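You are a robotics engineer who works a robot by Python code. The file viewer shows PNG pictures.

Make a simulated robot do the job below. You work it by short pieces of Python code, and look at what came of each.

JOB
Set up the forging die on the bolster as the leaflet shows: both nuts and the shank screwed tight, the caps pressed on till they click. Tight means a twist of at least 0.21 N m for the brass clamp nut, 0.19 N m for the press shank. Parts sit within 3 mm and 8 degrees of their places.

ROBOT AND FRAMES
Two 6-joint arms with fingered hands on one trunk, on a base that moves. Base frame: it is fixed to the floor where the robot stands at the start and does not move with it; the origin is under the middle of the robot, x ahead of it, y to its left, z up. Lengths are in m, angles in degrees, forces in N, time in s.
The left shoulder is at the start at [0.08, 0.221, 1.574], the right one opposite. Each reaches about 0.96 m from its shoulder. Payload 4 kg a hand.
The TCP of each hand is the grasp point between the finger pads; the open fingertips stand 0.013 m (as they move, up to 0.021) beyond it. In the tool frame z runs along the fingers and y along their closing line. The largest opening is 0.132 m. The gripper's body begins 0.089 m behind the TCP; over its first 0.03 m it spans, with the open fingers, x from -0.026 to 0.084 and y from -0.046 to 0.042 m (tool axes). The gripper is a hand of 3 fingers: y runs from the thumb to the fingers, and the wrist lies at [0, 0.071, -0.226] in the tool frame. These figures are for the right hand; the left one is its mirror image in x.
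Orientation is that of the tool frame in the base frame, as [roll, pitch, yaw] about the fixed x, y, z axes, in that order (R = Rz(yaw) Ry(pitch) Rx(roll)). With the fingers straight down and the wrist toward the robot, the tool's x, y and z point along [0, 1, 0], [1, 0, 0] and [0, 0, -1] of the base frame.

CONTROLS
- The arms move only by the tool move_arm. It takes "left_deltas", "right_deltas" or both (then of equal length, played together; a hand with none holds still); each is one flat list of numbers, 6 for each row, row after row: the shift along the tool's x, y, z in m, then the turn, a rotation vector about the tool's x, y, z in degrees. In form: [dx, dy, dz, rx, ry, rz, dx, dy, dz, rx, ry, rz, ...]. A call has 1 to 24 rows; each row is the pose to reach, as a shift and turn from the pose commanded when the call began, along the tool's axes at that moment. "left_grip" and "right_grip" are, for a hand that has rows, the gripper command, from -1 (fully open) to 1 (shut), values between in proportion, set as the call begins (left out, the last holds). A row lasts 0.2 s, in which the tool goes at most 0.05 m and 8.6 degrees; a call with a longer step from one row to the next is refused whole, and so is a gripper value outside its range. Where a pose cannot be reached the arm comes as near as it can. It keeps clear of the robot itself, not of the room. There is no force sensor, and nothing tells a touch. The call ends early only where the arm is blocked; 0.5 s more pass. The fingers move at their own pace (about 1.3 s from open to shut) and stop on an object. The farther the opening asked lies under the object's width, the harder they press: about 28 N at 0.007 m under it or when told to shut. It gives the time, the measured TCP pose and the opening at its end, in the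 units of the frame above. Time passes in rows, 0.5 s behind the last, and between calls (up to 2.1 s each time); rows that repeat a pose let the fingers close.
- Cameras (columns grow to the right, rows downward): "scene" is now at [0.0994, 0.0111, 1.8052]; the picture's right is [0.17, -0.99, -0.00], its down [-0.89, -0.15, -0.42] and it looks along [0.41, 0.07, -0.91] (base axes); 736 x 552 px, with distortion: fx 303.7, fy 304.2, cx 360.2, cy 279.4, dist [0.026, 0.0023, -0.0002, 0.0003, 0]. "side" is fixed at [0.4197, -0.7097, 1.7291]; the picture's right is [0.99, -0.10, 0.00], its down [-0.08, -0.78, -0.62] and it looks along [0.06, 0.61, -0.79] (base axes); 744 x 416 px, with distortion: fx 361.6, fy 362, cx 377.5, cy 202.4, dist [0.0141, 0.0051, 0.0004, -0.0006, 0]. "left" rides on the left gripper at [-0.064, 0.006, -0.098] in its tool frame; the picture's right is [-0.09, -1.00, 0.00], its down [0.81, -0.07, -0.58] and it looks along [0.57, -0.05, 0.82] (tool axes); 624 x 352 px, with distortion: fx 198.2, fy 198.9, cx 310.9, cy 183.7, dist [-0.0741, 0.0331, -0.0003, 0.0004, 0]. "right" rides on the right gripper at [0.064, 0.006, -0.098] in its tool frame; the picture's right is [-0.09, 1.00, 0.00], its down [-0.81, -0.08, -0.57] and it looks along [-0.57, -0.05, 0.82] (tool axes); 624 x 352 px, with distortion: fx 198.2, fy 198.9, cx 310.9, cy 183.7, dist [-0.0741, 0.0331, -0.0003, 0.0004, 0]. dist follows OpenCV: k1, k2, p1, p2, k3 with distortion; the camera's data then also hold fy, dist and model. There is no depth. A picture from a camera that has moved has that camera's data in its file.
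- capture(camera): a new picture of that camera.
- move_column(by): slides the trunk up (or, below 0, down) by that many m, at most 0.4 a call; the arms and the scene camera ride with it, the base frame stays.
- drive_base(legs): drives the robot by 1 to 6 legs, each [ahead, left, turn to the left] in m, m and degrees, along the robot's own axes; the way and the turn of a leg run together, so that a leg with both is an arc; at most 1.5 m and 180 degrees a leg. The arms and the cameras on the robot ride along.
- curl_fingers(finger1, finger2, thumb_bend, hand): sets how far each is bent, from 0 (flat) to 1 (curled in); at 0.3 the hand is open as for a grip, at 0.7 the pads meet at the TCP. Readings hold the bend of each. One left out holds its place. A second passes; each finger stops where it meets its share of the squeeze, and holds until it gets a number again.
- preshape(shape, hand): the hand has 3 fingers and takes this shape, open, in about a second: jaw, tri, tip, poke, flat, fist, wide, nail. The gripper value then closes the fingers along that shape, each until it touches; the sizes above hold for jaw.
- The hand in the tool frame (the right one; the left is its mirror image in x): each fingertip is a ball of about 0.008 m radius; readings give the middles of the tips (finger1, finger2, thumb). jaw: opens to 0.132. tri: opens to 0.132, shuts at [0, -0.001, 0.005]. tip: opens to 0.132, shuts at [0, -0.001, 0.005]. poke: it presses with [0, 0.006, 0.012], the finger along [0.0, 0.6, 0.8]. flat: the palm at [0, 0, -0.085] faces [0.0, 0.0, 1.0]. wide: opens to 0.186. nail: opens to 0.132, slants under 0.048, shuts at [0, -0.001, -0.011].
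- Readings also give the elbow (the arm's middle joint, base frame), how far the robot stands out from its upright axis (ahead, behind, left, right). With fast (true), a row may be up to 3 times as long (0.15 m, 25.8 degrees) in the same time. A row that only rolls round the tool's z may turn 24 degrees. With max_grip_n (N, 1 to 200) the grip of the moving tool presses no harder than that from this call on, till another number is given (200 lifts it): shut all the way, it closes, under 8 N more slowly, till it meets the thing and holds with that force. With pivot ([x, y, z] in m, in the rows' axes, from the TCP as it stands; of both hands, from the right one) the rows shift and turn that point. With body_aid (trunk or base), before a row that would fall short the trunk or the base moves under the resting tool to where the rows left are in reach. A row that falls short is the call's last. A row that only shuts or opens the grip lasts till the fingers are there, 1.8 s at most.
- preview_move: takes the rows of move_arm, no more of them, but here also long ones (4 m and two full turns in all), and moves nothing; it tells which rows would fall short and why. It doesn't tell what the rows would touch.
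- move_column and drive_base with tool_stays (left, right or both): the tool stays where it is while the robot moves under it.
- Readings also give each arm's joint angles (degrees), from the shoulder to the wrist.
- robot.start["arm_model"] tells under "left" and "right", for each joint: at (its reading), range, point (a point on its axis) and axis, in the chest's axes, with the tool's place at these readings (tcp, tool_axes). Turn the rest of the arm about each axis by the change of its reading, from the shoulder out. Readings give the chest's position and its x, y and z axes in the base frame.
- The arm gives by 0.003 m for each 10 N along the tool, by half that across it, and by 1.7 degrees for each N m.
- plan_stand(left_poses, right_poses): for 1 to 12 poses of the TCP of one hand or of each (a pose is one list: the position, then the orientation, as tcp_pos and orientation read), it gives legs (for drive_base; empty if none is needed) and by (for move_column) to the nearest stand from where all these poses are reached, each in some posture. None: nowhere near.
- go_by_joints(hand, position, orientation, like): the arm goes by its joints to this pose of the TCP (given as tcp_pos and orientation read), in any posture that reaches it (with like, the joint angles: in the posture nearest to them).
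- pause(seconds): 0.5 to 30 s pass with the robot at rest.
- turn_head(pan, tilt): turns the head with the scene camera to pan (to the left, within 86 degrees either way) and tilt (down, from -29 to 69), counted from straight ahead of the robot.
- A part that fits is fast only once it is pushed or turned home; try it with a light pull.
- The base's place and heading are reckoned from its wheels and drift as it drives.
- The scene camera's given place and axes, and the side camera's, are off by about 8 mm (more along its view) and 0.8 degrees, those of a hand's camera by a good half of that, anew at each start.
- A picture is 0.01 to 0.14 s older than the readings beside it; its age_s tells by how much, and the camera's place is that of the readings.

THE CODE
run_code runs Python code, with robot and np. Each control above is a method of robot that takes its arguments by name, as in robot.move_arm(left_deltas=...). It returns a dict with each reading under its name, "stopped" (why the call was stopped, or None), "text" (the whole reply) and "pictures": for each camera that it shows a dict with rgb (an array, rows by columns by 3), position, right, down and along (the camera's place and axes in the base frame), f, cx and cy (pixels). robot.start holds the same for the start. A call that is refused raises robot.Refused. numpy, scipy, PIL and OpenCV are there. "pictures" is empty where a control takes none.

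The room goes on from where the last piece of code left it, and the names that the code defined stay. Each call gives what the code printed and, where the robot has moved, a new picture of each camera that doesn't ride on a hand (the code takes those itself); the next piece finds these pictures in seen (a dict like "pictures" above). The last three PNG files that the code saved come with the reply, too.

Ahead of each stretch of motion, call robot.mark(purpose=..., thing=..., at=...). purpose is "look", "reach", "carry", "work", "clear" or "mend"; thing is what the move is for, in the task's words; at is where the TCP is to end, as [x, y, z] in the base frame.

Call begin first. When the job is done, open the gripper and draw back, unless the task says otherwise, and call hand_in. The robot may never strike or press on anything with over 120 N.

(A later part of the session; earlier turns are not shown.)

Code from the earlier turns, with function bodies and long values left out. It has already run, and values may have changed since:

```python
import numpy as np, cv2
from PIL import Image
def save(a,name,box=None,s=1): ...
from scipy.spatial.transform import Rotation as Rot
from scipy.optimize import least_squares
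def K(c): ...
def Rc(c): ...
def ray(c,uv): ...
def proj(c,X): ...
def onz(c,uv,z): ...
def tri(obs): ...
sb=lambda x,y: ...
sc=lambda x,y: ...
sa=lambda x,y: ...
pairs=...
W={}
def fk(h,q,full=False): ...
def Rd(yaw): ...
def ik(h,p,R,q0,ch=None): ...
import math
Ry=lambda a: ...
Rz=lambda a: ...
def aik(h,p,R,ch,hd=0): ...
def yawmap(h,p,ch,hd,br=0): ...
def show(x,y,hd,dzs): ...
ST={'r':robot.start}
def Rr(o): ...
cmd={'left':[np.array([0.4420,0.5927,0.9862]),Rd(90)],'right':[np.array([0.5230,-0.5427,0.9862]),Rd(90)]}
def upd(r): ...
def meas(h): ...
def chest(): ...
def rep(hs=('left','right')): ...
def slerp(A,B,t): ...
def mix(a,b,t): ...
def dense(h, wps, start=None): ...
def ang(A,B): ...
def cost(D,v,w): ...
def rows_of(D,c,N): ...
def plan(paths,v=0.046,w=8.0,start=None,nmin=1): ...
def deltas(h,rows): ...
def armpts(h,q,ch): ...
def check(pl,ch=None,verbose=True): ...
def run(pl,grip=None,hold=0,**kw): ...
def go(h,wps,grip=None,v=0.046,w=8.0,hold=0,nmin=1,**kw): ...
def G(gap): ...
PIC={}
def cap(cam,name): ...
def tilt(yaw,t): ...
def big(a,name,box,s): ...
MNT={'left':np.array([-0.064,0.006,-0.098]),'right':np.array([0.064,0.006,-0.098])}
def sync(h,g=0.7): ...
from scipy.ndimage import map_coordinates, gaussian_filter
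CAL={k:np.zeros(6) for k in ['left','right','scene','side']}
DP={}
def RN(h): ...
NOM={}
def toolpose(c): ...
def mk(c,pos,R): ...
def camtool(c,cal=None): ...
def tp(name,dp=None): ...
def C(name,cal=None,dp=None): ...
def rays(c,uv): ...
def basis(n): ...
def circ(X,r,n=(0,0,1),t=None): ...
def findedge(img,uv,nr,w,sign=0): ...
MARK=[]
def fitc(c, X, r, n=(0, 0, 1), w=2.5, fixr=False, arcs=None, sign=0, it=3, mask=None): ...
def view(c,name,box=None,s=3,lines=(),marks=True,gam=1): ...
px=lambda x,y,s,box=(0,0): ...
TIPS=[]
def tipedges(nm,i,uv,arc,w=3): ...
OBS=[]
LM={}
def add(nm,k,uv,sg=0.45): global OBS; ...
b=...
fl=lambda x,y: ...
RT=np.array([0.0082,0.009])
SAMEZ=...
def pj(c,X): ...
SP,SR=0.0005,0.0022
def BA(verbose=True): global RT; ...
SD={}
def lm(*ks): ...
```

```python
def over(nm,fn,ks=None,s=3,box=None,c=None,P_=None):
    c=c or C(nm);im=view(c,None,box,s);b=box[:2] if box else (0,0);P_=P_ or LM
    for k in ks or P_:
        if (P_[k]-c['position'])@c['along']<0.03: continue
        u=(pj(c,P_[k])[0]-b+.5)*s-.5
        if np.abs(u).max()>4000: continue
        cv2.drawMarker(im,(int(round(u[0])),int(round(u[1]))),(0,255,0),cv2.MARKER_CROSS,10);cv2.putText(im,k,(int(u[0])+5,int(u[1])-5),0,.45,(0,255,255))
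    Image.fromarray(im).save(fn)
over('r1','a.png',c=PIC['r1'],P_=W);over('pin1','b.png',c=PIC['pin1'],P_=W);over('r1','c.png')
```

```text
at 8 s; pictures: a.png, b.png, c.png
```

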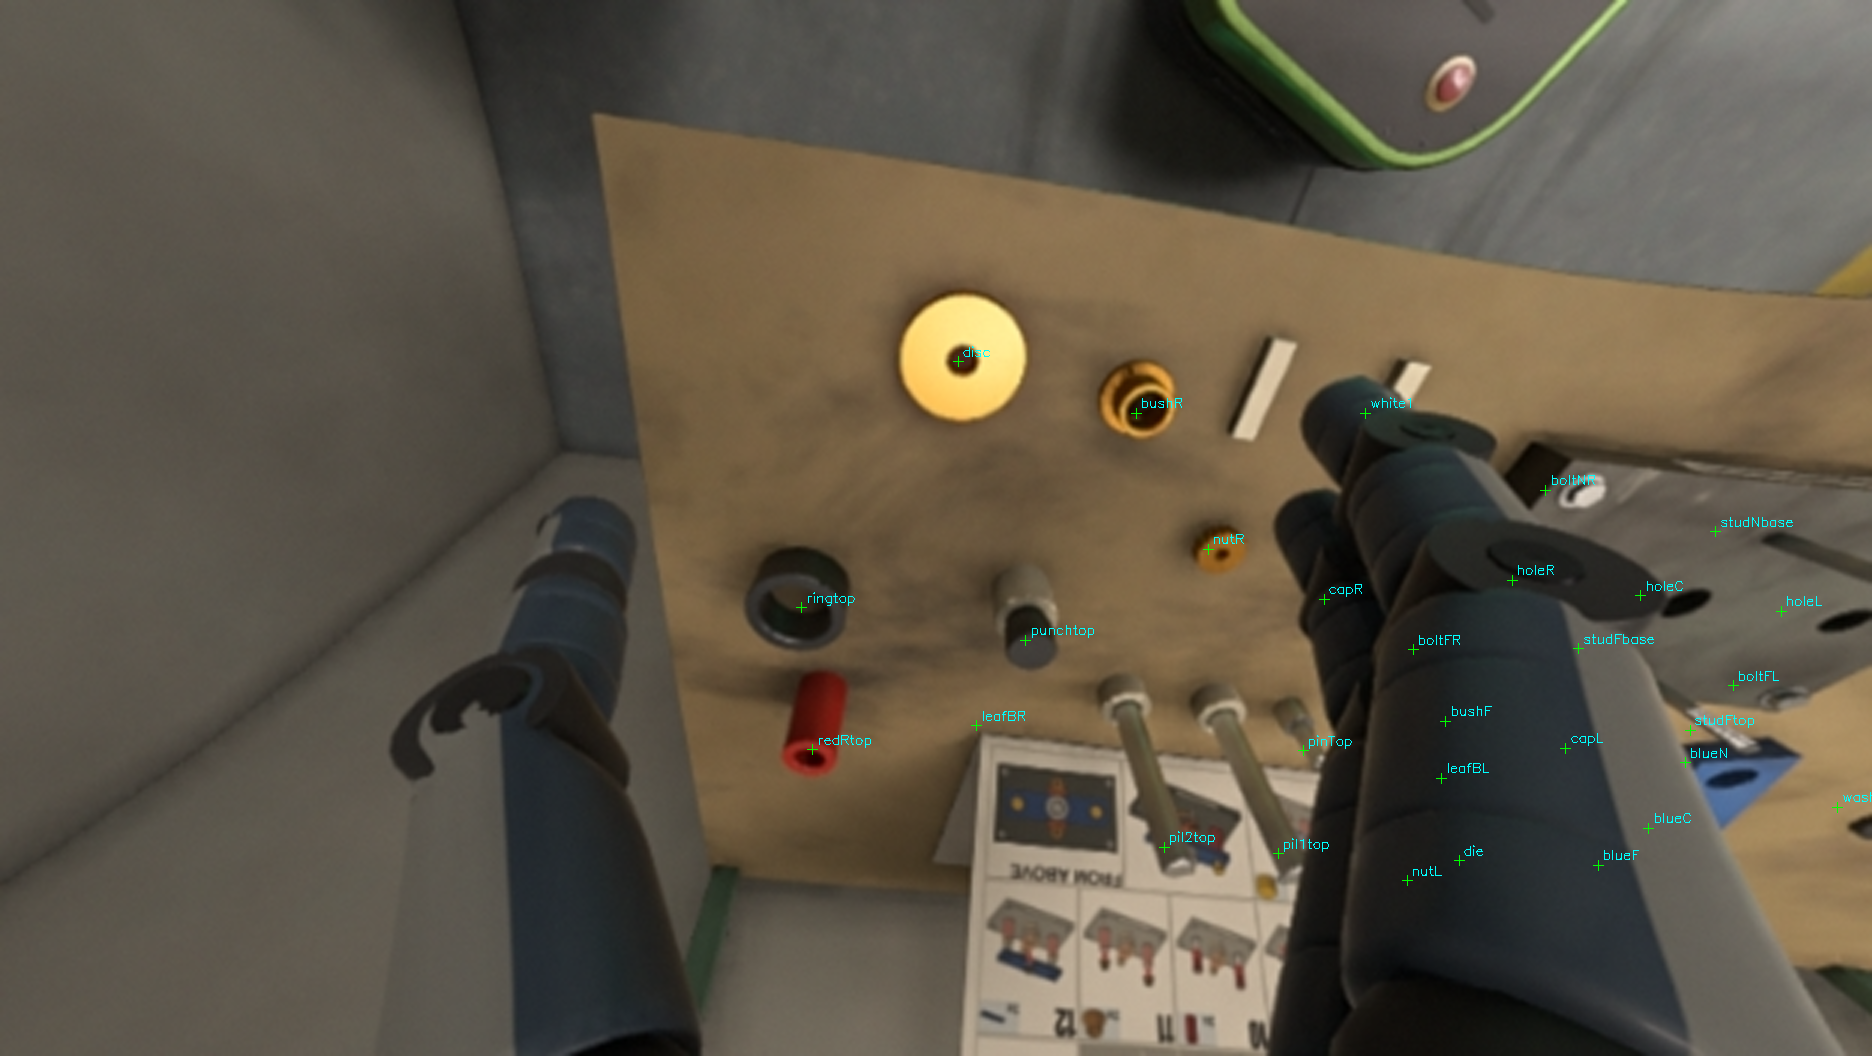

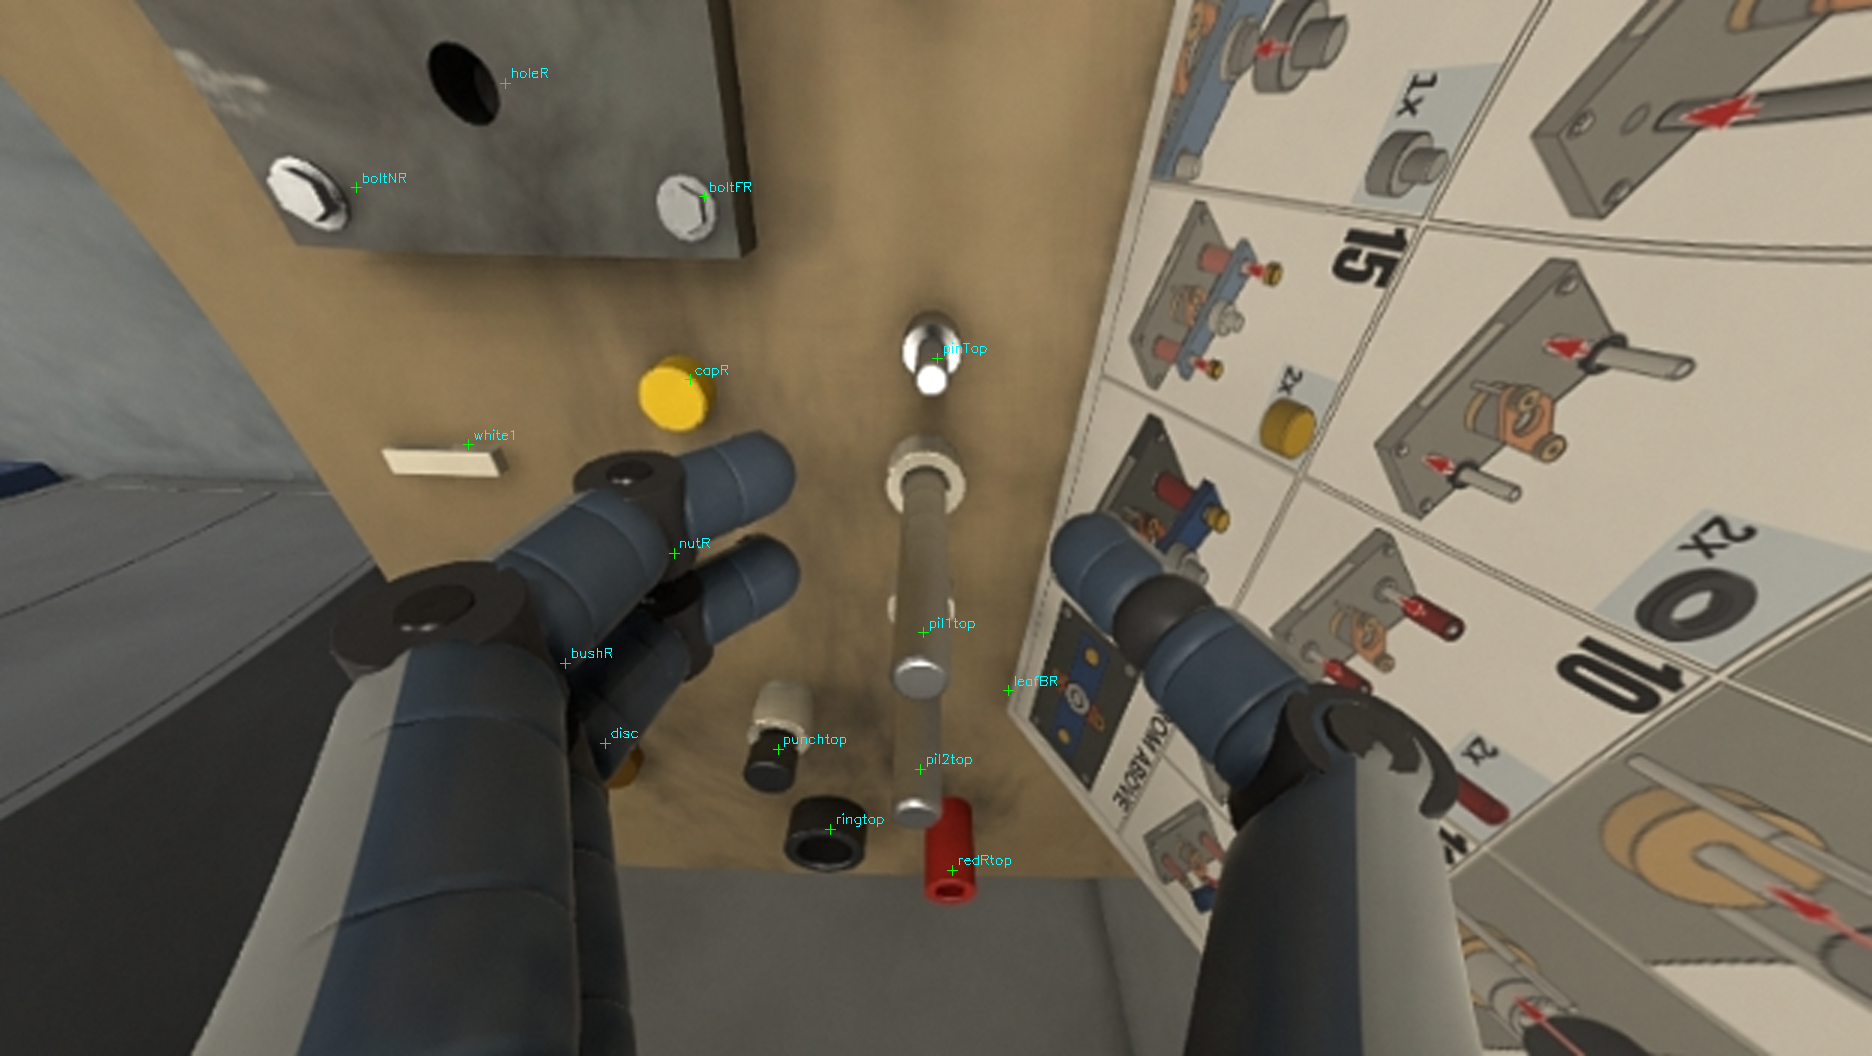

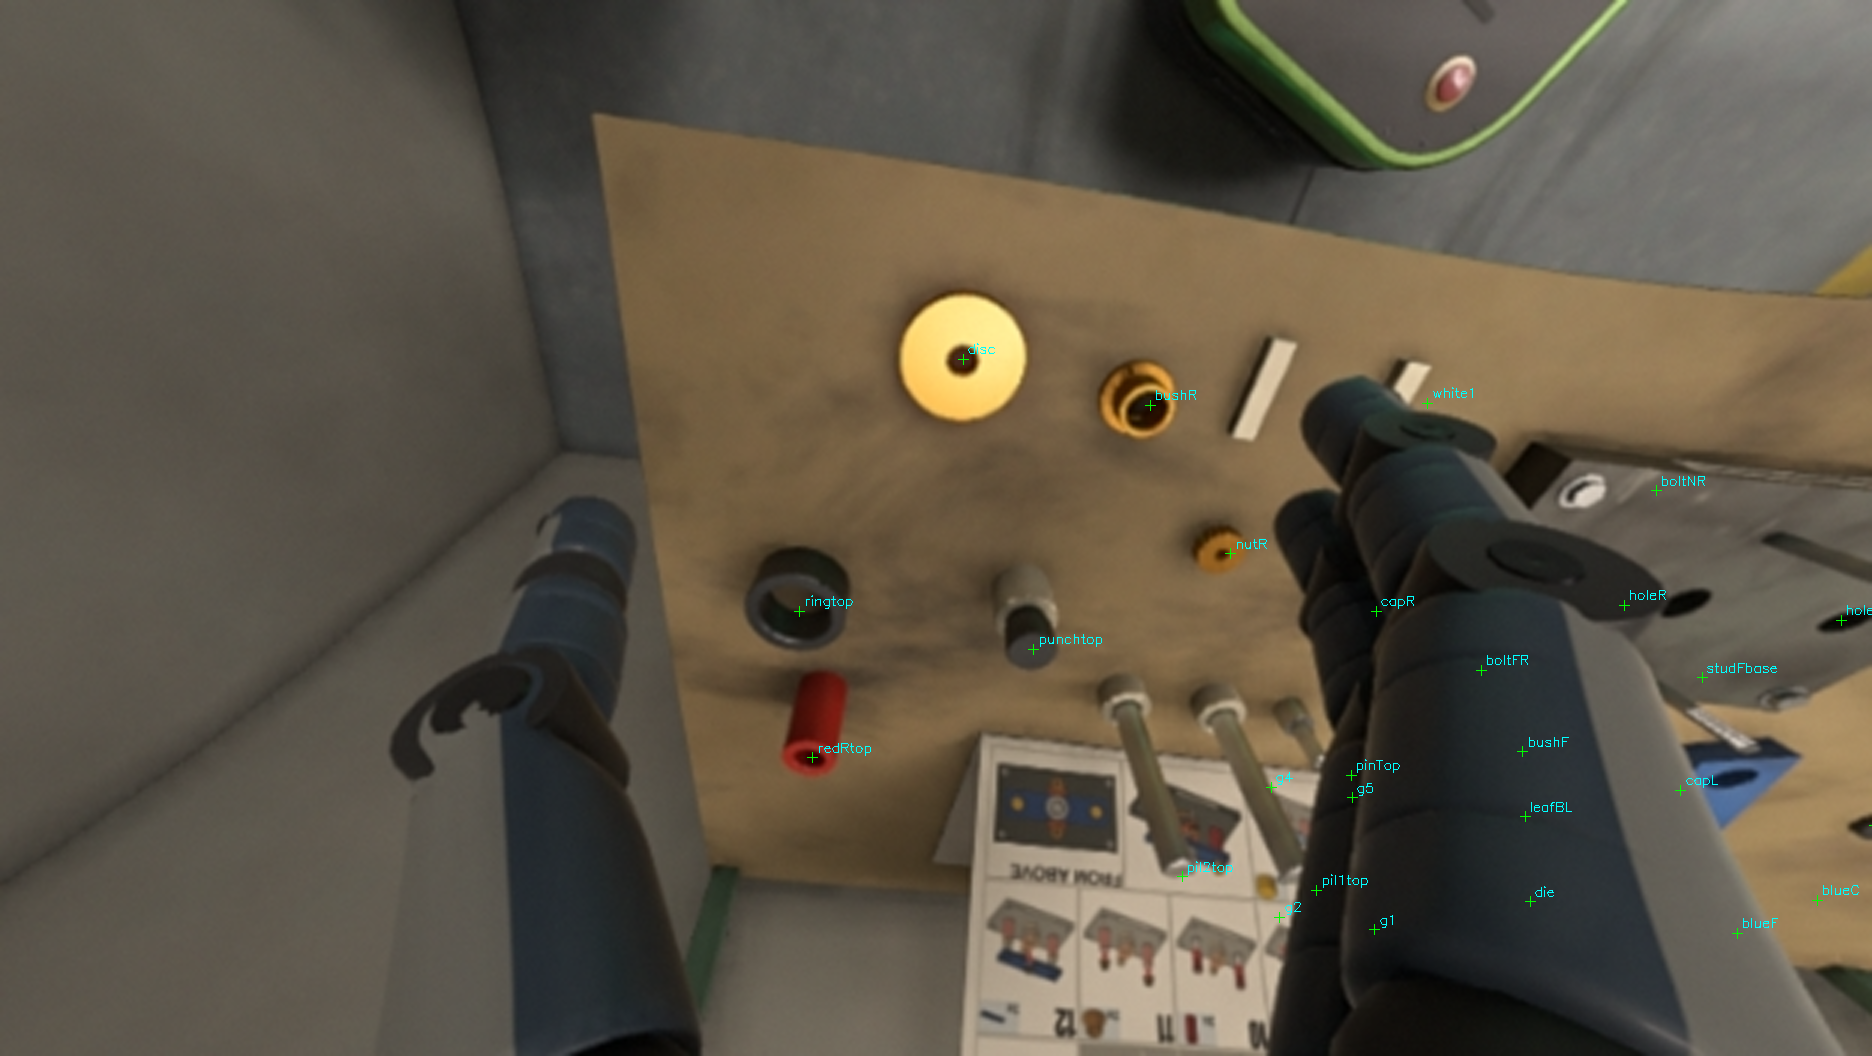

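```python
OBS=[o for o in OBS if not(o[0]=='r1' and o[1] in('holeR','holeC'))]
add('r1','holeC',px(1685,603,3),.7);add('r1','holeL',px(1845,621,3),.7);add('r1','boltNR',px(1584,491,3),.7);add('r1','blueN',px(1734,778,3),.7);add('r1','studFtop',px(1750,746,3),.8);add('r1','boltFL',px(1788,697,3),.8)
add('r1','pil2top',px(1179,864,3),.7)
add('pin1','boltNR',px(300,190,3),.8);add('pin1','boltFR',px(681,208,3),.7)
for k in CAL: CAL[k]*=0
DP.clear();BA();lm(*sorted(LM));print({k:np.r_[v[:3]*1000,np.degrees(v[3:])].round(2) for k,v in DP.items()})
c=C('pin1')
f=fitc(c,LM['pinTop'],0.005);print('stem',f)
f=fitc(c,LM['pinTop']-[0,0,0.028],0.011,arcs=[(120,60)]);print('head',f)
f=fitc(c,LM['holeR'],0.0105);print('holeR',f)
f=fitc(c,LM['capR'],0.0135);print('cap',f)
f=fitc(c,LM['pil1top'],0.008);print('pil',f)
view(c,'a.png',(130,0,340,240),6)
```

```text
left [ 1.8 -5.1  4.4] [-0.53 -0.01 -0.09] sd [0.4 0.3 0.4] [0.15 0.14 0.09]
right [-3.   1.9  4.8] [-0.25 -0.23 -0.13] sd [0.5 0.5 0.4] [0.2  0.15 0.11]
scene [-3.6 -0.6 -7. ] [ 0.25  0.28 -0.1 ] sd [3.6 4.3 1.9] [0.25 0.21 0.14]
side [ -1.7   0.4 -15.1] [ 0.27  0.06 -0.07] sd [3.5 2.8 2.4] [0.14 0.17 0.14]
tips [0.0079 0.009 ]
blueC [0.6147 0.4202 0.8657] [1.6 2.2 2.8]
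blueF [0.6763 0.4796 0.8577] [1.2 1.8 1.4]
blueN [0.5531 0.3608 0.8577] [1.  1.5 1.4]
boltFL [0.4933 0.2538 0.8689] [0.9 1.4 1.5]
boltFR [0.5771 0.0391 0.8689] [0.7 0.7 1.4]
boltNL [0.3819 0.2096 0.8668] [1.1 1.6 2.5]
boltNR [ 0.466  -0.0041  0.8683] [0.7 0.8 1. ]
bushF [0.6137 0.1413 0.8615] [1.3 1.5 2.4]
bushR [ 0.5456 -0.2257  0.8614] [0.8 1.  1.9]
capL [0.59   0.2683 0.8546] [1.1 1.3 1.2]
capR [ 0.5822 -0.0334  0.8546] [0.7 0.7 1.2]
die [0.7322 0.3254 0.8617] [26.9 13.2 40.1]
disc [ 0.5714 -0.3107  0.853 ] [1.2 0.9 2.9]
flange [0.3007 0.4501 0.847 ] [1.2 2.3 3.1]
g1 [0.754  0.1195 0.9293] [1.8 0.8 2.2]
g2 [0.7769 0.056  0.9285] [1.8 0.6 1.9]
g3 [0.8247 0.0698 1.0013] [2.7 0.6 1.3]
g4 [0.7352 0.042  0.8559] [1.4 0.6 2.5]
g5 [0.7156 0.105  0.8542] [1.2 0.7 2.6]
holeC [0.4798 0.125  0.8653] [0.8 1.1 1. ]
holeL [0.449  0.2044 0.8653] [0.8 1.2 1. ]
holeR [0.5116 0.0454 0.8653] [0.7 0.6 1. ]
leafBL [0.6679 0.2399 0.8477] [1.1 1.8 2.2]
nutR [ 0.591  -0.1277  0.8548] [0.9 1.1 1.7]
pil1top [ 0.6903 -0.0287  0.9672] [0.6 0.5 0.7]
pil2top [ 0.7158 -0.0941  0.9672] [0.6 0.7 0.6]
pinTop [0.6699 0.0258 0.8905] [0.7 0.6 1.4]
punchtop [ 0.6751 -0.2073  0.8948] [0.8 0.8 1. ]
redLtop [0.4269 0.5162 0.9024] [0.7 0.6 1. ]
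redRtop [ 0.8145 -0.2767  0.9024] [1.1 0.9 1. ]
ringtop [ 0.7379 -0.3221  0.8686] [1.1 0.9 1.3]
shanktop [0.427  0.3615 0.894 ] [1.2 1.9 2.5]
studFbase [0.5228 0.1417 0.8656] [1.2 1.5 2.3]
studFtop [0.5224 0.1397 0.93  ] [0.8 1.3 1.1]
studNbase [0.4366 0.1069 0.8654] [1.1 1.4 2.3]
studNtop [0.437  0.1069 0.93  ] [1.  1.2 1.2]
washerF [0.5295 0.5363 0.8468] [1.  0.8 1.7]
washerN [0.3197 0.2607 0.8468] [1.1 1.4 1.7]
white1 [ 0.4862 -0.11    0.8478] [0.8 0.8 1.1]
{'leaf1': array([ 0.09, -0.54, -0.49, -0.03, -0.02, -0.08]), 'left0': array([-0.05,  0.1 ,  0.02,  0.01, -0.  , -0.01]), 'pin1': array([-0.19,  0.12,  0.27, -0.02, -0.02,  0.11]), 'r1': array([ 0.19,  0.32,  0.12,  0.02, -0.02, -0.05]), 'scene0': array([-0.02,  0.05,  0.05, -0.01, -0.01, -0.  ]), 'side0': array([-0., -0.,  0.,  0., -0.,  0.])}
stem {'X': array([0.6699, 0.0257, 0.8905]), 'r': np.float64(0.004840871572935253), 'uv': array([310.053 , 126.2217]), 'med': 0.08701785755304868, 'n': 72}
head {'X': array([0.6698, 0.0259, 0.8625]), 'r': np.float64(0.010562270466279257), 'uv': array([310.1241, 117.2114]), 'med': 0.12126581529689495, 'n': 60}
holeR {'X': array([0.5118, 0.045 , 0.8653]), 'r': np.float64(0.009171307983269653), 'uv': array([154.521 ,  28.0381]), 'med': 0.04051989893783445, 'n': 72}
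cap {'X': array([ 0.5818, -0.0346,  0.8546]), 'r': np.float64(0.013360751202159337), 'uv': array([223.6129, 132.775 ]), 'med': 0.13608651319698617, 'n': 72}
pil {'X': array([ 0.6909, -0.0304,  0.9672]), 'r': np.float64(0.006824495526739278), 'uv': array([306.2696, 226.9892]), 'med': 0.19371622474197137, 'n': 72}
at 8 s; pictures: a.png
```

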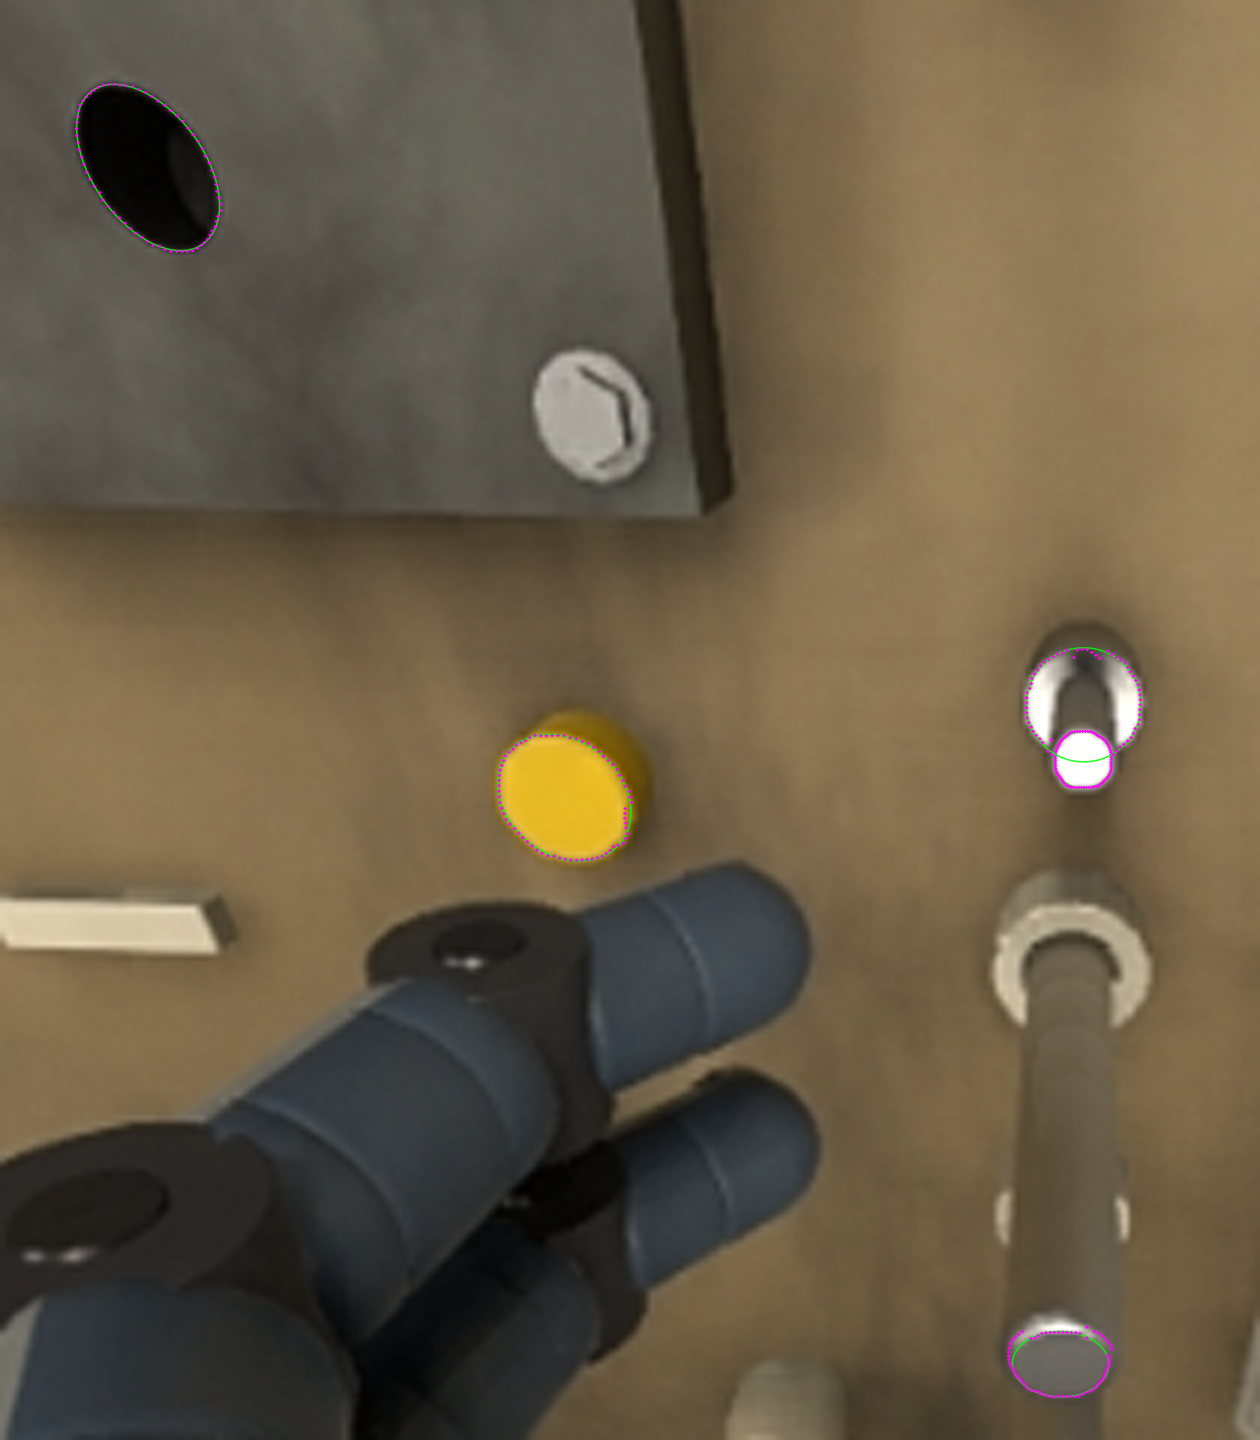

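```python
def vert(c,uv,xy):
    o,d=ray(c,uv);t=((np.array(xy[:2])-o[:2])@d[:2])/(d[:2]@d[:2]);return (o+t*d)[2]
b=(130,0);cn=onz(c,px(703,517,6,b),0.8653);print('bolster corner',cn,'bottom z',vert(c,px(735,493,6,b),cn))
def yoff(r):
    a=math.sqrt(max((r+.008)**2-.0121**2,0));b=r+.009;return -0.0005+(b-a)/2
def tcp_for(X,r,yaw,z): 
    p=np.array([X[0],X[1],z])-Rd(yaw)@[0,yoff(r),0];return p
robot.mark(purpose='reach',thing='ejector pin',at=[0.67,0.026,0.864])
r=upd(robot.move_column(by=-0.25,tool_stays='both'));rep()
cap('scene','scene1');cap('left','pin2');cap('right','r2')
print(r['text'])
```

```text
bolster corner [0.5979 0.0309 0.8653] bottom z 0.8424779195505662
left t 12.3 pos [0.6684 0.0269 0.992 ] err mm [ 0.4 -0.1  2. ] rot [-0.25 -0.19  0.1 ] gap 0.0504 q [-22.5, 37.7, 0.0, 87.8, -24.6, -92.3, -147.7] chest z 1.3244 stopped None
right t 12.3 pos [ 0.5542 -0.3294  1.0303] err mm [-0.5  0.9  0.2] rot [-0.02  0.11 -0.15] gap 0.1319 q [6.5, 26.3, 0.0, 117.4, -31.4, -111.4, -151.5] chest z 1.3244 stopped None
clock: 12.3
left_tcp_pos: [0.6684, 0.0269, 0.992]
left_orientation: [-179.9, -0.3, -71.9]
left_finger_gap: 0.0504
left_shape: jaw
left_bend: [0.55, 0.55, 0.55]
left_fingertips: [[-0.0122, 0.0328, 0.005], [0.0121, 0.0329, 0.005], [-0.0001, -0.0338, 0.0038]]
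left_joint angles: [-22.5, 37.7, 0.0, 87.8, -24.6, -92.3, -147.7]
left_elbow: [0.3202, 0.1208, 1.0489]
right_tcp_pos: [0.5542, -0.3294, 1.0303]
right_orientation: [179.9, -0.2, -145.3]
right_finger_gap: 0.1319
right_shape: jaw
right_bend: [0.3, 0.3, 0.3]
right_fingertips: [[0.0121, 0.074, 0.0047], [-0.0124, 0.0743, 0.0055], [0.0, -0.0748, 0.0035]]
right_joint angles: [6.5, 26.3, 0.0, 117.4, -31.4, -111.4, -151.5]
right_elbow: [0.2807, -0.2447, 1.0034]
trunk travel left (down, up): [-0.576, 0.264]
robot x, y, heading: [-0.0001, 0.001, -0.0]
stands out: [0.74, 0.29, 0.313, 0.406]
chest position: [0.0044, 0.0002, 1.3244]
chest axes: [[1.0, 0.0, -0.0032], [0.0, 1.0, 0.0008], [0.0032, -0.0008, 1.0]]
head pan, tilt: [9.6, 65.0]
at 12 s; pictures: scene, side
```

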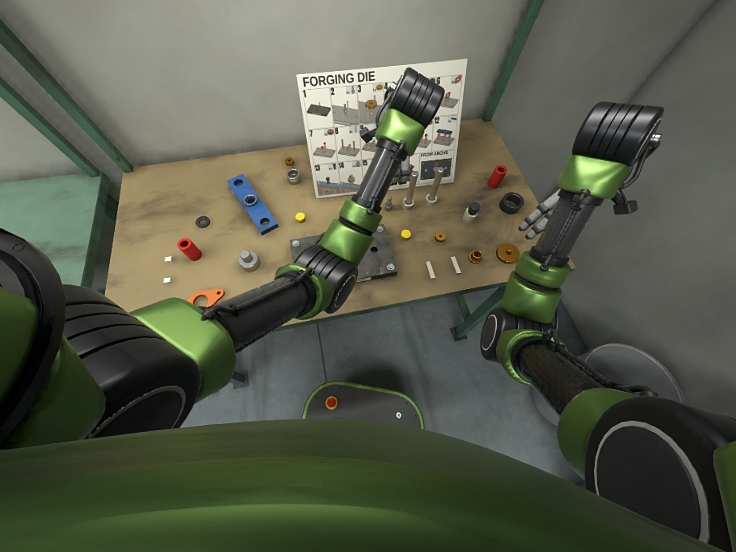

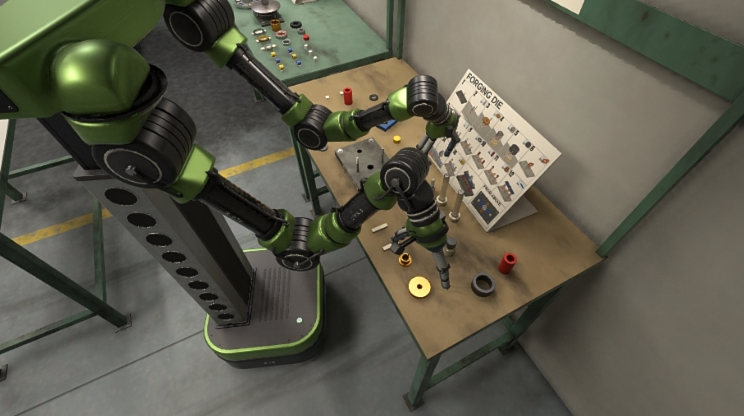

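```python
RAD={'pinTop':.0048,'holeR':.0092,'holeL':.0092,'holeC':.0115,'capR':.0134,'capL':.0134}
def auto(nm,ks,w=2.5,sg=0.2,quiet=False,**kw):
    c=C(nm)
    for k in ks:
        f=fitc(c,LM[k],RAD[k],w=w,**kw);add(nm,k,f['uv'],sg)
        if not quiet: print(nm,k,'d mm',((f['X']-LM[k])*1000).round(1)[:2],'r',round(f['r']*1000,2),'med',round(f['med'],2),'n',f['n'])
auto('pin1',['pinTop','holeR','capR']);auto('pin2',['pinTop','holeR','capR']);MARK.clear()
def track(a,b,ks,hw=6,sg=0.3):
    A=cv2.cvtColor(PIC[a]['rgb'],cv2.COLOR_RGB2GRAY);B=cv2.cvtColor(PIC[b]['rgb'],cv2.COLOR_RGB2GRAY)
    B=np.clip(B*(A.mean()/B.mean()),0,255).astype(np.uint8)
    for o in [o for o in OBS if o[0]==a and o[1] in ks]:
        u,st,_=cv2.calcOpticalFlowPyrLK(A,B,np.float32([[o[2]]]),None,winSize=(2*hw+1,2*hw+1),maxLevel=1)
        if st[0,0]: add(b,o[1],u[0,0],o[3])
track('pin1','pin2',['g1','g2','g3','g4','g5','pil1top','pil2top','punchtop','ringtop','redRtop','white1','boltNR','boltFR'])
BA()
for n in('pin1','pin2'): print(n,toolpose(PIC[n])[0],tp(n)[0],PIC[n]['cmd'][0],np.degrees(Rot.from_matrix(tp(n)[1]@Rd(-72).T).as_rotvec()).round(2))
lm('pinTop','holeC')
```

```text
pin1 pinTop d mm [-0.  -0.1] r 4.84 med 0.09 n 72
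pin1 holeR d mm [ 0.2 -0.4] r 9.17 med 0.04 n 72
pin1 capR d mm [-0.5 -1.2] r 13.36 med 0.14 n 72
pin2 pinTop d mm [ 0.2 -0.6] r 4.85 med 0.09 n 72
pin2 holeR d mm [-0.  -0.4] r 9.19 med 0.04 n 72
pin2 capR d mm [-0.6 -1.5] r 13.46 med 0.15 n 72
left [ 1.7 -5.2  4.4] [-0.56  0.03 -0.12] sd [0.4 0.3 0.4] [0.13 0.13 0.09]
right [-3.   1.9  4.8] [-0.24 -0.23 -0.11] sd [0.5 0.5 0.4] [0.2  0.15 0.11]
scene [-3.  -1.1 -7.1] [ 0.23  0.26 -0.1 ] sd [3.5 4.3 1.8] [0.25 0.21 0.14]
side [ -1.6   0.3 -15.1] [ 0.27  0.05 -0.05] sd [3.5 2.8 2.4] [0.14 0.17 0.14]
tips [0.0079 0.009 ]
pin1 [0.6684 0.0269 0.9904] [0.6683 0.0269 0.9908] [0.668 0.027 0.99 ] [-0.29 -0.21  0.04]
pin2 [0.6684 0.0264 0.9921] [0.6682 0.0266 0.9918] [0.668 0.027 0.99 ] [-0.32 -0.28  0.11]
pinTop [0.6699 0.0256 0.8908] [0.4 0.5 1.3]
holeC [0.4798 0.1248 0.8655] [0.8 1.1 0.9]
at 12 s; pictures: none, as the robot has not moved
```

```python
def syncp(nm,g=1.0):
    h=PIC[nm]['cam'];p,R=tp(nm);cmd[h]=[cmd[h][0]+g*(p-cmd[h][0]),slerp(cmd[h][1],R,g)]
syncp('pin2',0.9)
pg=tcp_for(LM['pinTop'],0.0102,-72,0.8645);print(pg)
robot.mark(purpose='reach',thing='ejector pin',at=pg.tolist())
go('left',[(pg+[0,0,0.05],-72,0.02),(pg,-72,0,0.5)],grip=G(0.04))
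cap('left','pin3');c=C('pin3')
def tipl(c):
    h=c['cam'];return [proj(camtool(c),circ(t,RT[i//2],np.array(t)-camtool(c)['position'])) for i,t in enumerate(c['rd'][h+'_fingertips'])]
X=LM['pinTop']
view(c,'a.png',(230,110,400,270),7,[proj(c,circ(X,.0048)),proj(c,circ(X-[0,0,.028],.0103)),proj(c,circ(X-[0,0,.048],.0103))]+tipl(c))
```

```text
[0.6721 0.0263 0.8645]
left t 13.7 pos [0.6733 0.0279 0.8636] err mm [ 1.2  1.6 -0.9] rot [0.25 0.19 0.2 ] gap 0.04 q [-22.5, 31.3, 0.0, 76.4, -25.7, -76.5, -140.5] chest z 1.3245 stopped None
at 14 s; pictures: scene, side, a.png
```

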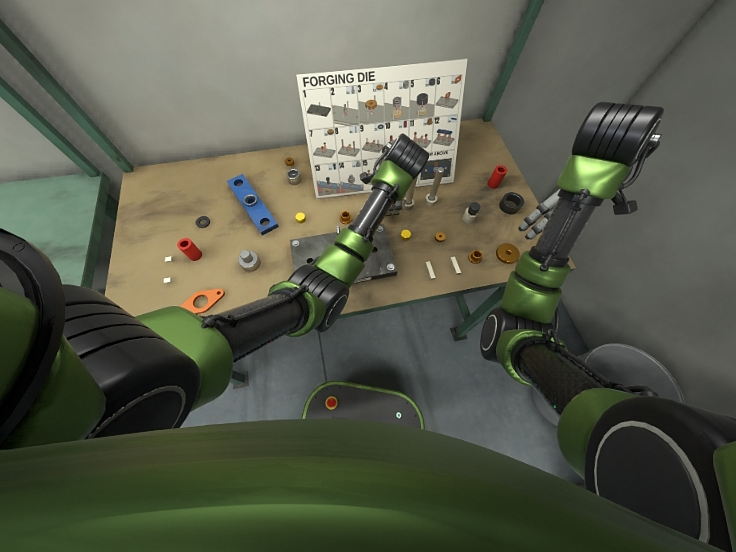

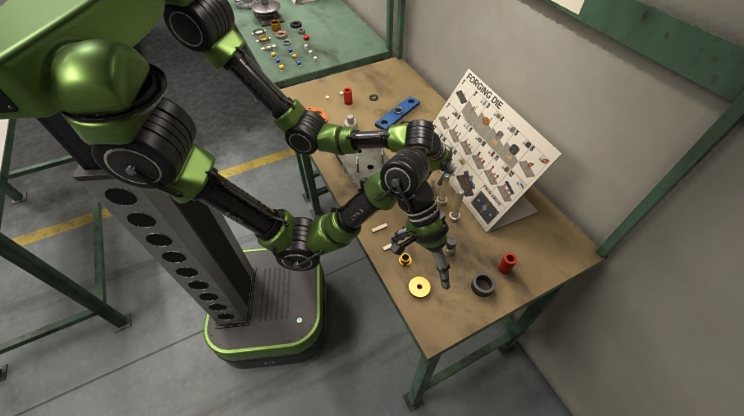

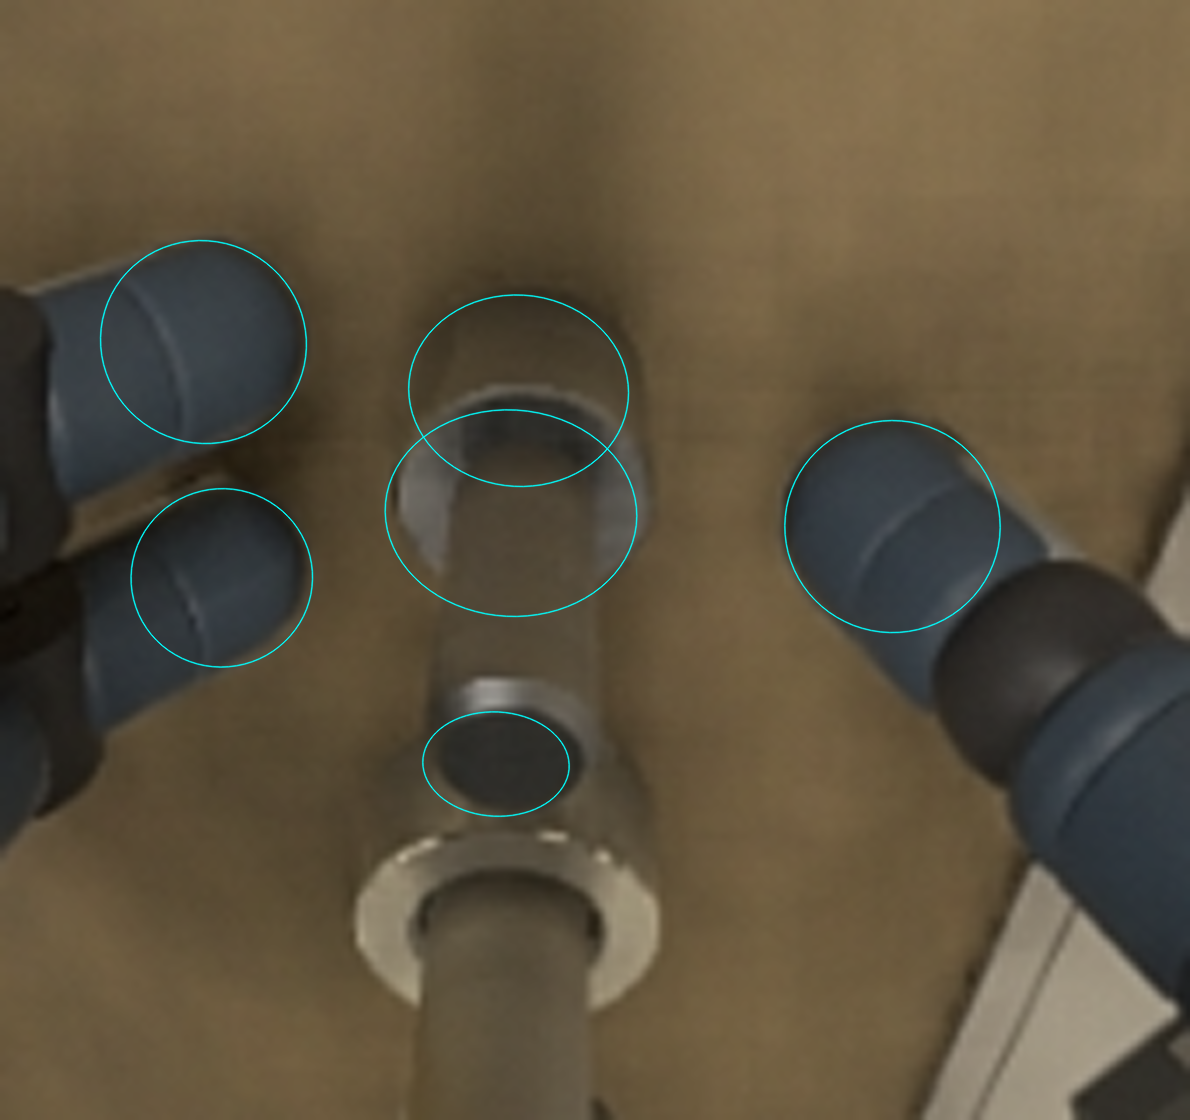

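```python
c=cap('left','pin3');c=C('pin3')
f1=fitc(c,onz(c,px(511,761,7,(230,110)),0.8908),.0048);print(f1)
f2=fitc(c,onz(c,px(524,492,7,(230,110)),0.860),.0104,arcs=[(150,30)]);print(f2)
add('pin3','pinTop',f1['uv'],.2);auto('pin3',['capR'])
view(c,'a.png',None,3,gam=.7)
def fkpose(h,rd):
    p,R=fk(h,rd[h+'_joint angles']);A=np.array(rd['chest axes']).T;return A@p+rd['chest position'],A@R
for n in ['left0','leaf1','pin1','pin2','pin3','right0','r1','r2']:
    c=PIC[n];h=c['cam'];R1=Rc(c)@NOM[h].T;p1=np.array(c['position'])-R1@MNT[h];pc,Rcm=c['cmd'];pf,Rf=fkpose(h,c['rd'])
    rv=lambda R:np.degrees(Rot.from_matrix(R@Rcm.T).as_rotvec()).round(2)
    print(n,'cam',((p1-pc)*1e3).round(1),rv(R1),'rd',((c['rd'][h+'_tcp_pos']-pc)*1e3).round(1),rv(Rr(c['rd'][h+'_orientation'])),'fk',((pf-pc)*1e3).round(1),rv(Rf))
```

```text
{'X': array([0.6707, 0.0264, 0.8908]), 'r': np.float64(0.0047493048253319636), 'uv': array([302.5023, 218.2578]), 'med': 0.08195848676416219, 'n': 71}
{'X': array([0.6709, 0.0257, 0.86  ]), 'r': np.float64(0.010353200617125063), 'uv': array([304.2379, 181.2782]), 'med': 0.13478593764770203, 'n': 50}
pin3 capR d mm [0.9 1.2] r 12.65 med 0.35 n 45
left0 cam [-0.2 -0.2 -1. ] [ 0.03  0.09 -0.07] rd [0.8 0.  0.4] [-0.  -0.2 -0.1] fk [-1.4  0.4  1.1] [-0.01 -0.25 -0.15]
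leaf1 cam [-2.7  0.7  2.6] [ 0.21 -0.2  -0.02] rd [-3.4  0.3  0.8] [ 0.24  0.08 -0.14] fk [-6.9 -0.3  3.4] [ 0.09 -0.22 -0.1 ]
pin1 cam [ 0.7 -0.5  1.7] [-0.33 -0.25 -0.04] rd [ 0.1  0.2 -0.9] [-0.25 -0.19  0.  ] fk [-3.  -0.1  3. ] [-0.21 -0.39  0.02]
pin2 cam [ 0.4 -1.1  2.3] [-0.36 -0.28 -0.04] rd [ 0.4 -0.1  2. ] [-0.25 -0.19  0.1 ] fk [-2.4  0.5  3.4] [-0.28 -0.38  0.07]
pin3 cam [ 0.  -0.6 -0.5] [0.25 0.07 0.08] rd [ 1.2  1.6 -0.9] [0.25 0.19 0.2 ] fk [-3.3  1.8  1.9] [ 0.29 -0.12  0.07]
right0 cam [ 1.1 -0.4  0.8] [-0.19  0.01  0.07] rd [-0.1  0.1 -0.9] [0. 0. 0.] fk [-1.9  0.6 -0.7] [ 0.03 -0.05  0.03]
r1 cam [-0.7 -1.2  0.7] [-0.09 -0.02 -0.2 ] rd [-0.7 -0.5  0.3] [-0.03  0.22 -0.3 ] fk [-5.   0.1  1.5] [-0.08  0.07 -0.32]
r2 cam [-0.4  1.4  1.6] [-0.09 -0.03 -0.04] rd [-0.5  0.9  0.2] [-0.02  0.11 -0.15] fk [-4.1  2.   2.3] [-0.07 -0.11 -0.1 ]
at 14 s; pictures: a.png
```

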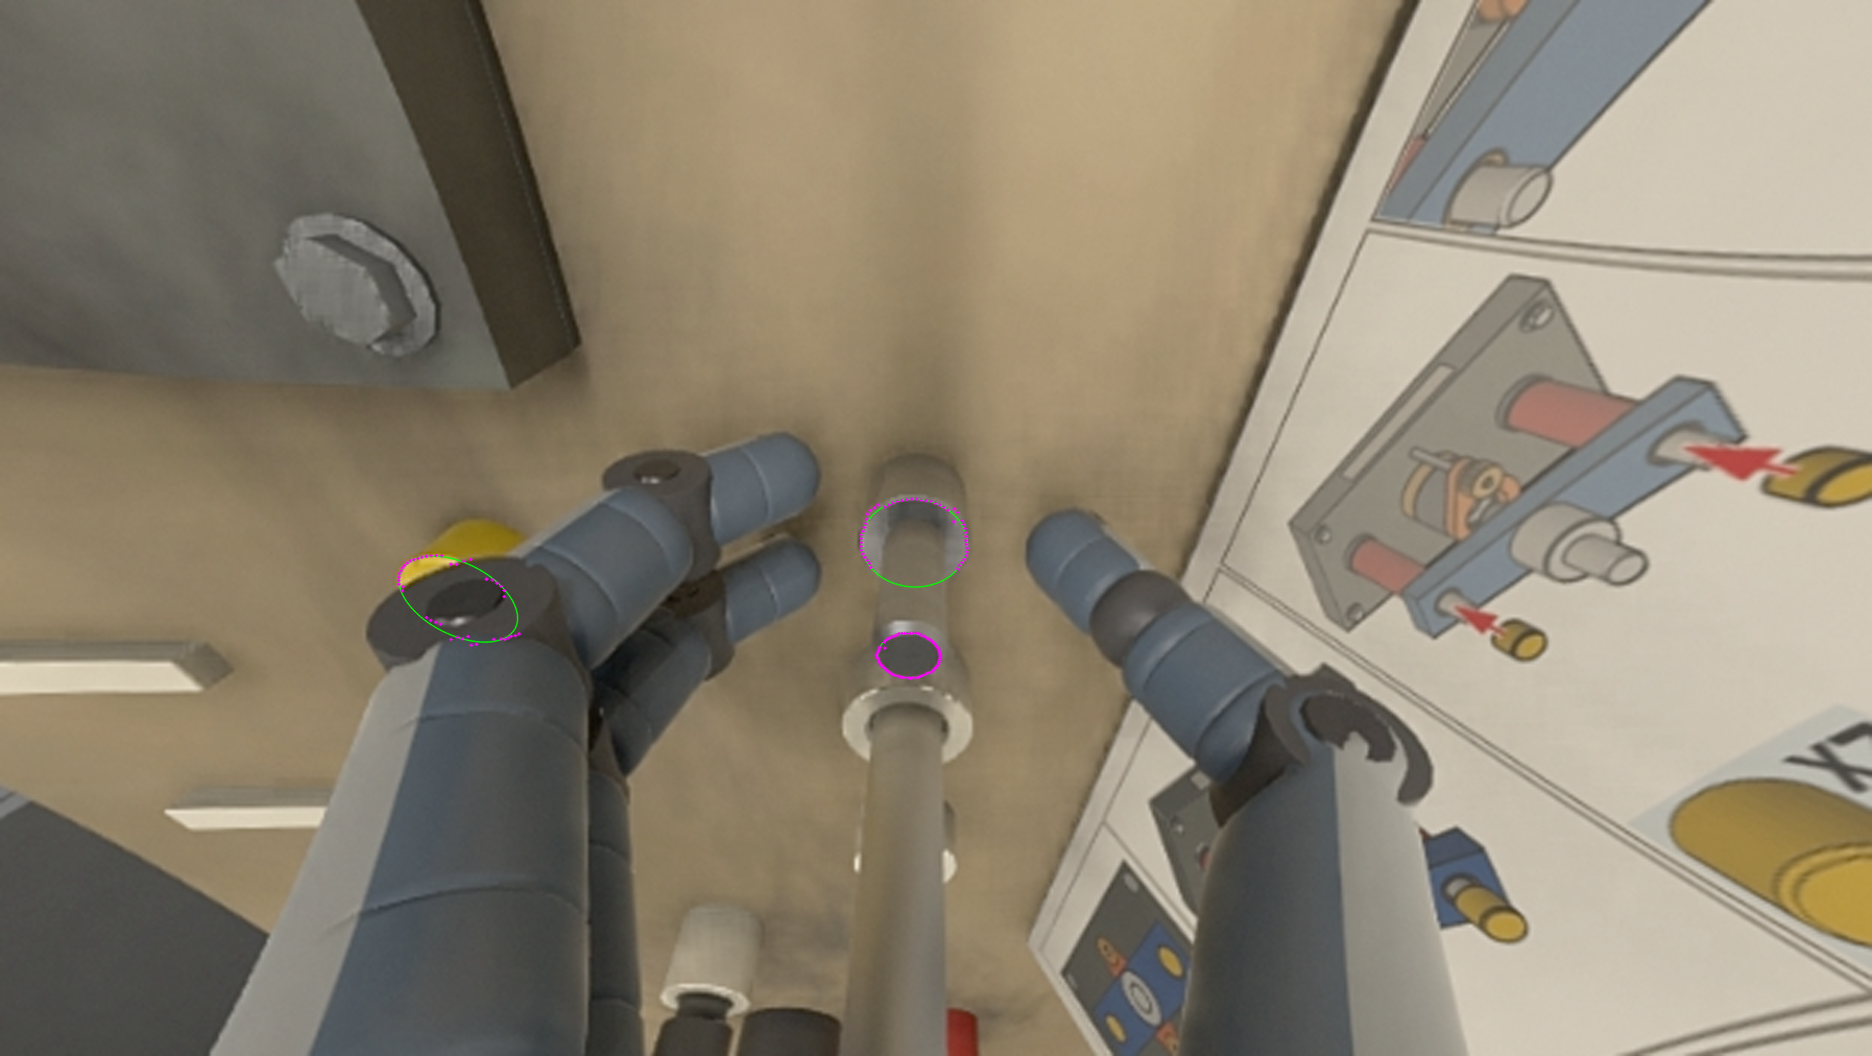

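```python
OBS=[o for o in OBS if not(o[0]=='pin3' and o[1]=='capR')]
add('pin3','g4',px(1220,567,3),.5);add('pin3','g5',px(1369,232,3),.5);add('pin3','leafBR',px(1030,945,3),.6);add('pin1','leafBR',px(1008,713,3),.6);LM['leafBR']=W['leafBR']+[0,0,.012]
add('pin3','cFR',px(511,388,3),.5);add('pin1','cFR',px(703,517,6,(130,0)),.5);LM['cFR']=cn.copy()
add('pin3','cFRb',px(580,342,3),.5);add('pin1','cFRb',px(735,493,6,(130,0)),.5);LM['cFRb']=cn-[0,0,.023]
SP,SR=0.0006,0.0015
BA();lm('pinTop','cFR','cFRb','holeC');print(tp('pin3')[0]-cmd['left'][0])
def intool(nm,X): p,R=tp(nm);return R.T@(np.array(X)-p)
print(intool('pin3',LM['pinTop']),yoff(.006))
```

```text
left [ 1.5 -5.   4.3] [-0.48  0.13 -0.09] sd [0.3 0.3 0.4] [0.11 0.12 0.08]
right [-3.   2.   4.8] [-0.2  -0.24 -0.11] sd [0.4 0.4 0.4] [0.19 0.12 0.1 ]
scene [-3.3 -1.1 -6.8] [ 0.21  0.27 -0.13] sd [3.5 4.3 1.9] [0.25 0.21 0.14]
side [ -0.6   0.1 -15.2] [ 0.25 -0.   -0.05] sd [3.4 2.8 2.4] [0.14 0.17 0.14]
tips [0.0079 0.009 ]
pinTop [0.6701 0.026  0.8911] [0.4 0.4 0.8]
cFR [0.5982 0.0312 0.8658] [0.8 0.8 1.6]
cFRb [0.5975 0.0313 0.8416] [0.9 1.  2.3]
holeC [0.4797 0.1249 0.8651] [0.8 1.1 0.9]
[ 0.0001  0.0004 -0.0002]
[-0.0002  0.0022 -0.0268] 0.0034789916217083483
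at 14 s; pictures: none, as the robot has not moved
```

```python
def close(h,n,g=1.0):
    r=run({h:[tuple(cmd[h])]},{h:g},max_grip_n=n);rep(h);print('tips',r[h+'_fingertips'],r[h+'_bend']);return r
def held(h):
    t=np.array(ST['r'][h+'_fingertips']);rr=[RT[0],RT[0],RT[1]]
    s=least_squares(lambda x:np.hypot(t[:,0]-x[0],t[:,1]-x[1])-rr-x[2],[0,0,.01],x_scale=1e-3);return s.x
pg=tcp_for(LM['pinTop'],0.006,-72,0.887)
robot.mark(purpose='reach',thing='ejector pin',at=pg.tolist())
go('left',[(pg,-72)],grip=G(0.03),v=0.012)
close('left',8);print(held('left'))
cap('left','pin4');c=C('pin4');X=LM['pinTop']
view(c,'a.png',(230,110,400,270),7,[proj(c,circ(X,.0048)),proj(c,circ(X-[0,0,.031],.0104)),proj(c,circ(X-[0,0,.0485],.0104))]+tipl(c),gam=.7)
```

```text
left t 14.7 pos [0.674  0.0281 0.8873] err mm [0.6 1.  0.3] rot [0.29 0.09 0.2 ] gap 0.0282 q [-22.3, 32.3, 0.0, 78.5, -25.4, -79.2, -141.9] chest z 1.3245 stopped None
left t 16.3 pos [0.6739 0.0281 0.8869] err mm [ 0.5  1.  -0.1] rot [0.29 0.09 0.2 ] gap 0.0 q [-22.4, 32.3, 0.0, 78.4, -25.4, -79.2, -141.9] chest z 1.3245 stopped None
tips [[-0.0128, 0.0078, 0.005], [0.0124, 0.0105, 0.0063], [0.0008, -0.0057, 0.0043]] [0.7, 0.68, 0.7]
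[-0.0001  0.0081  0.0049]
at 16 s; pictures: scene, side, a.png
```

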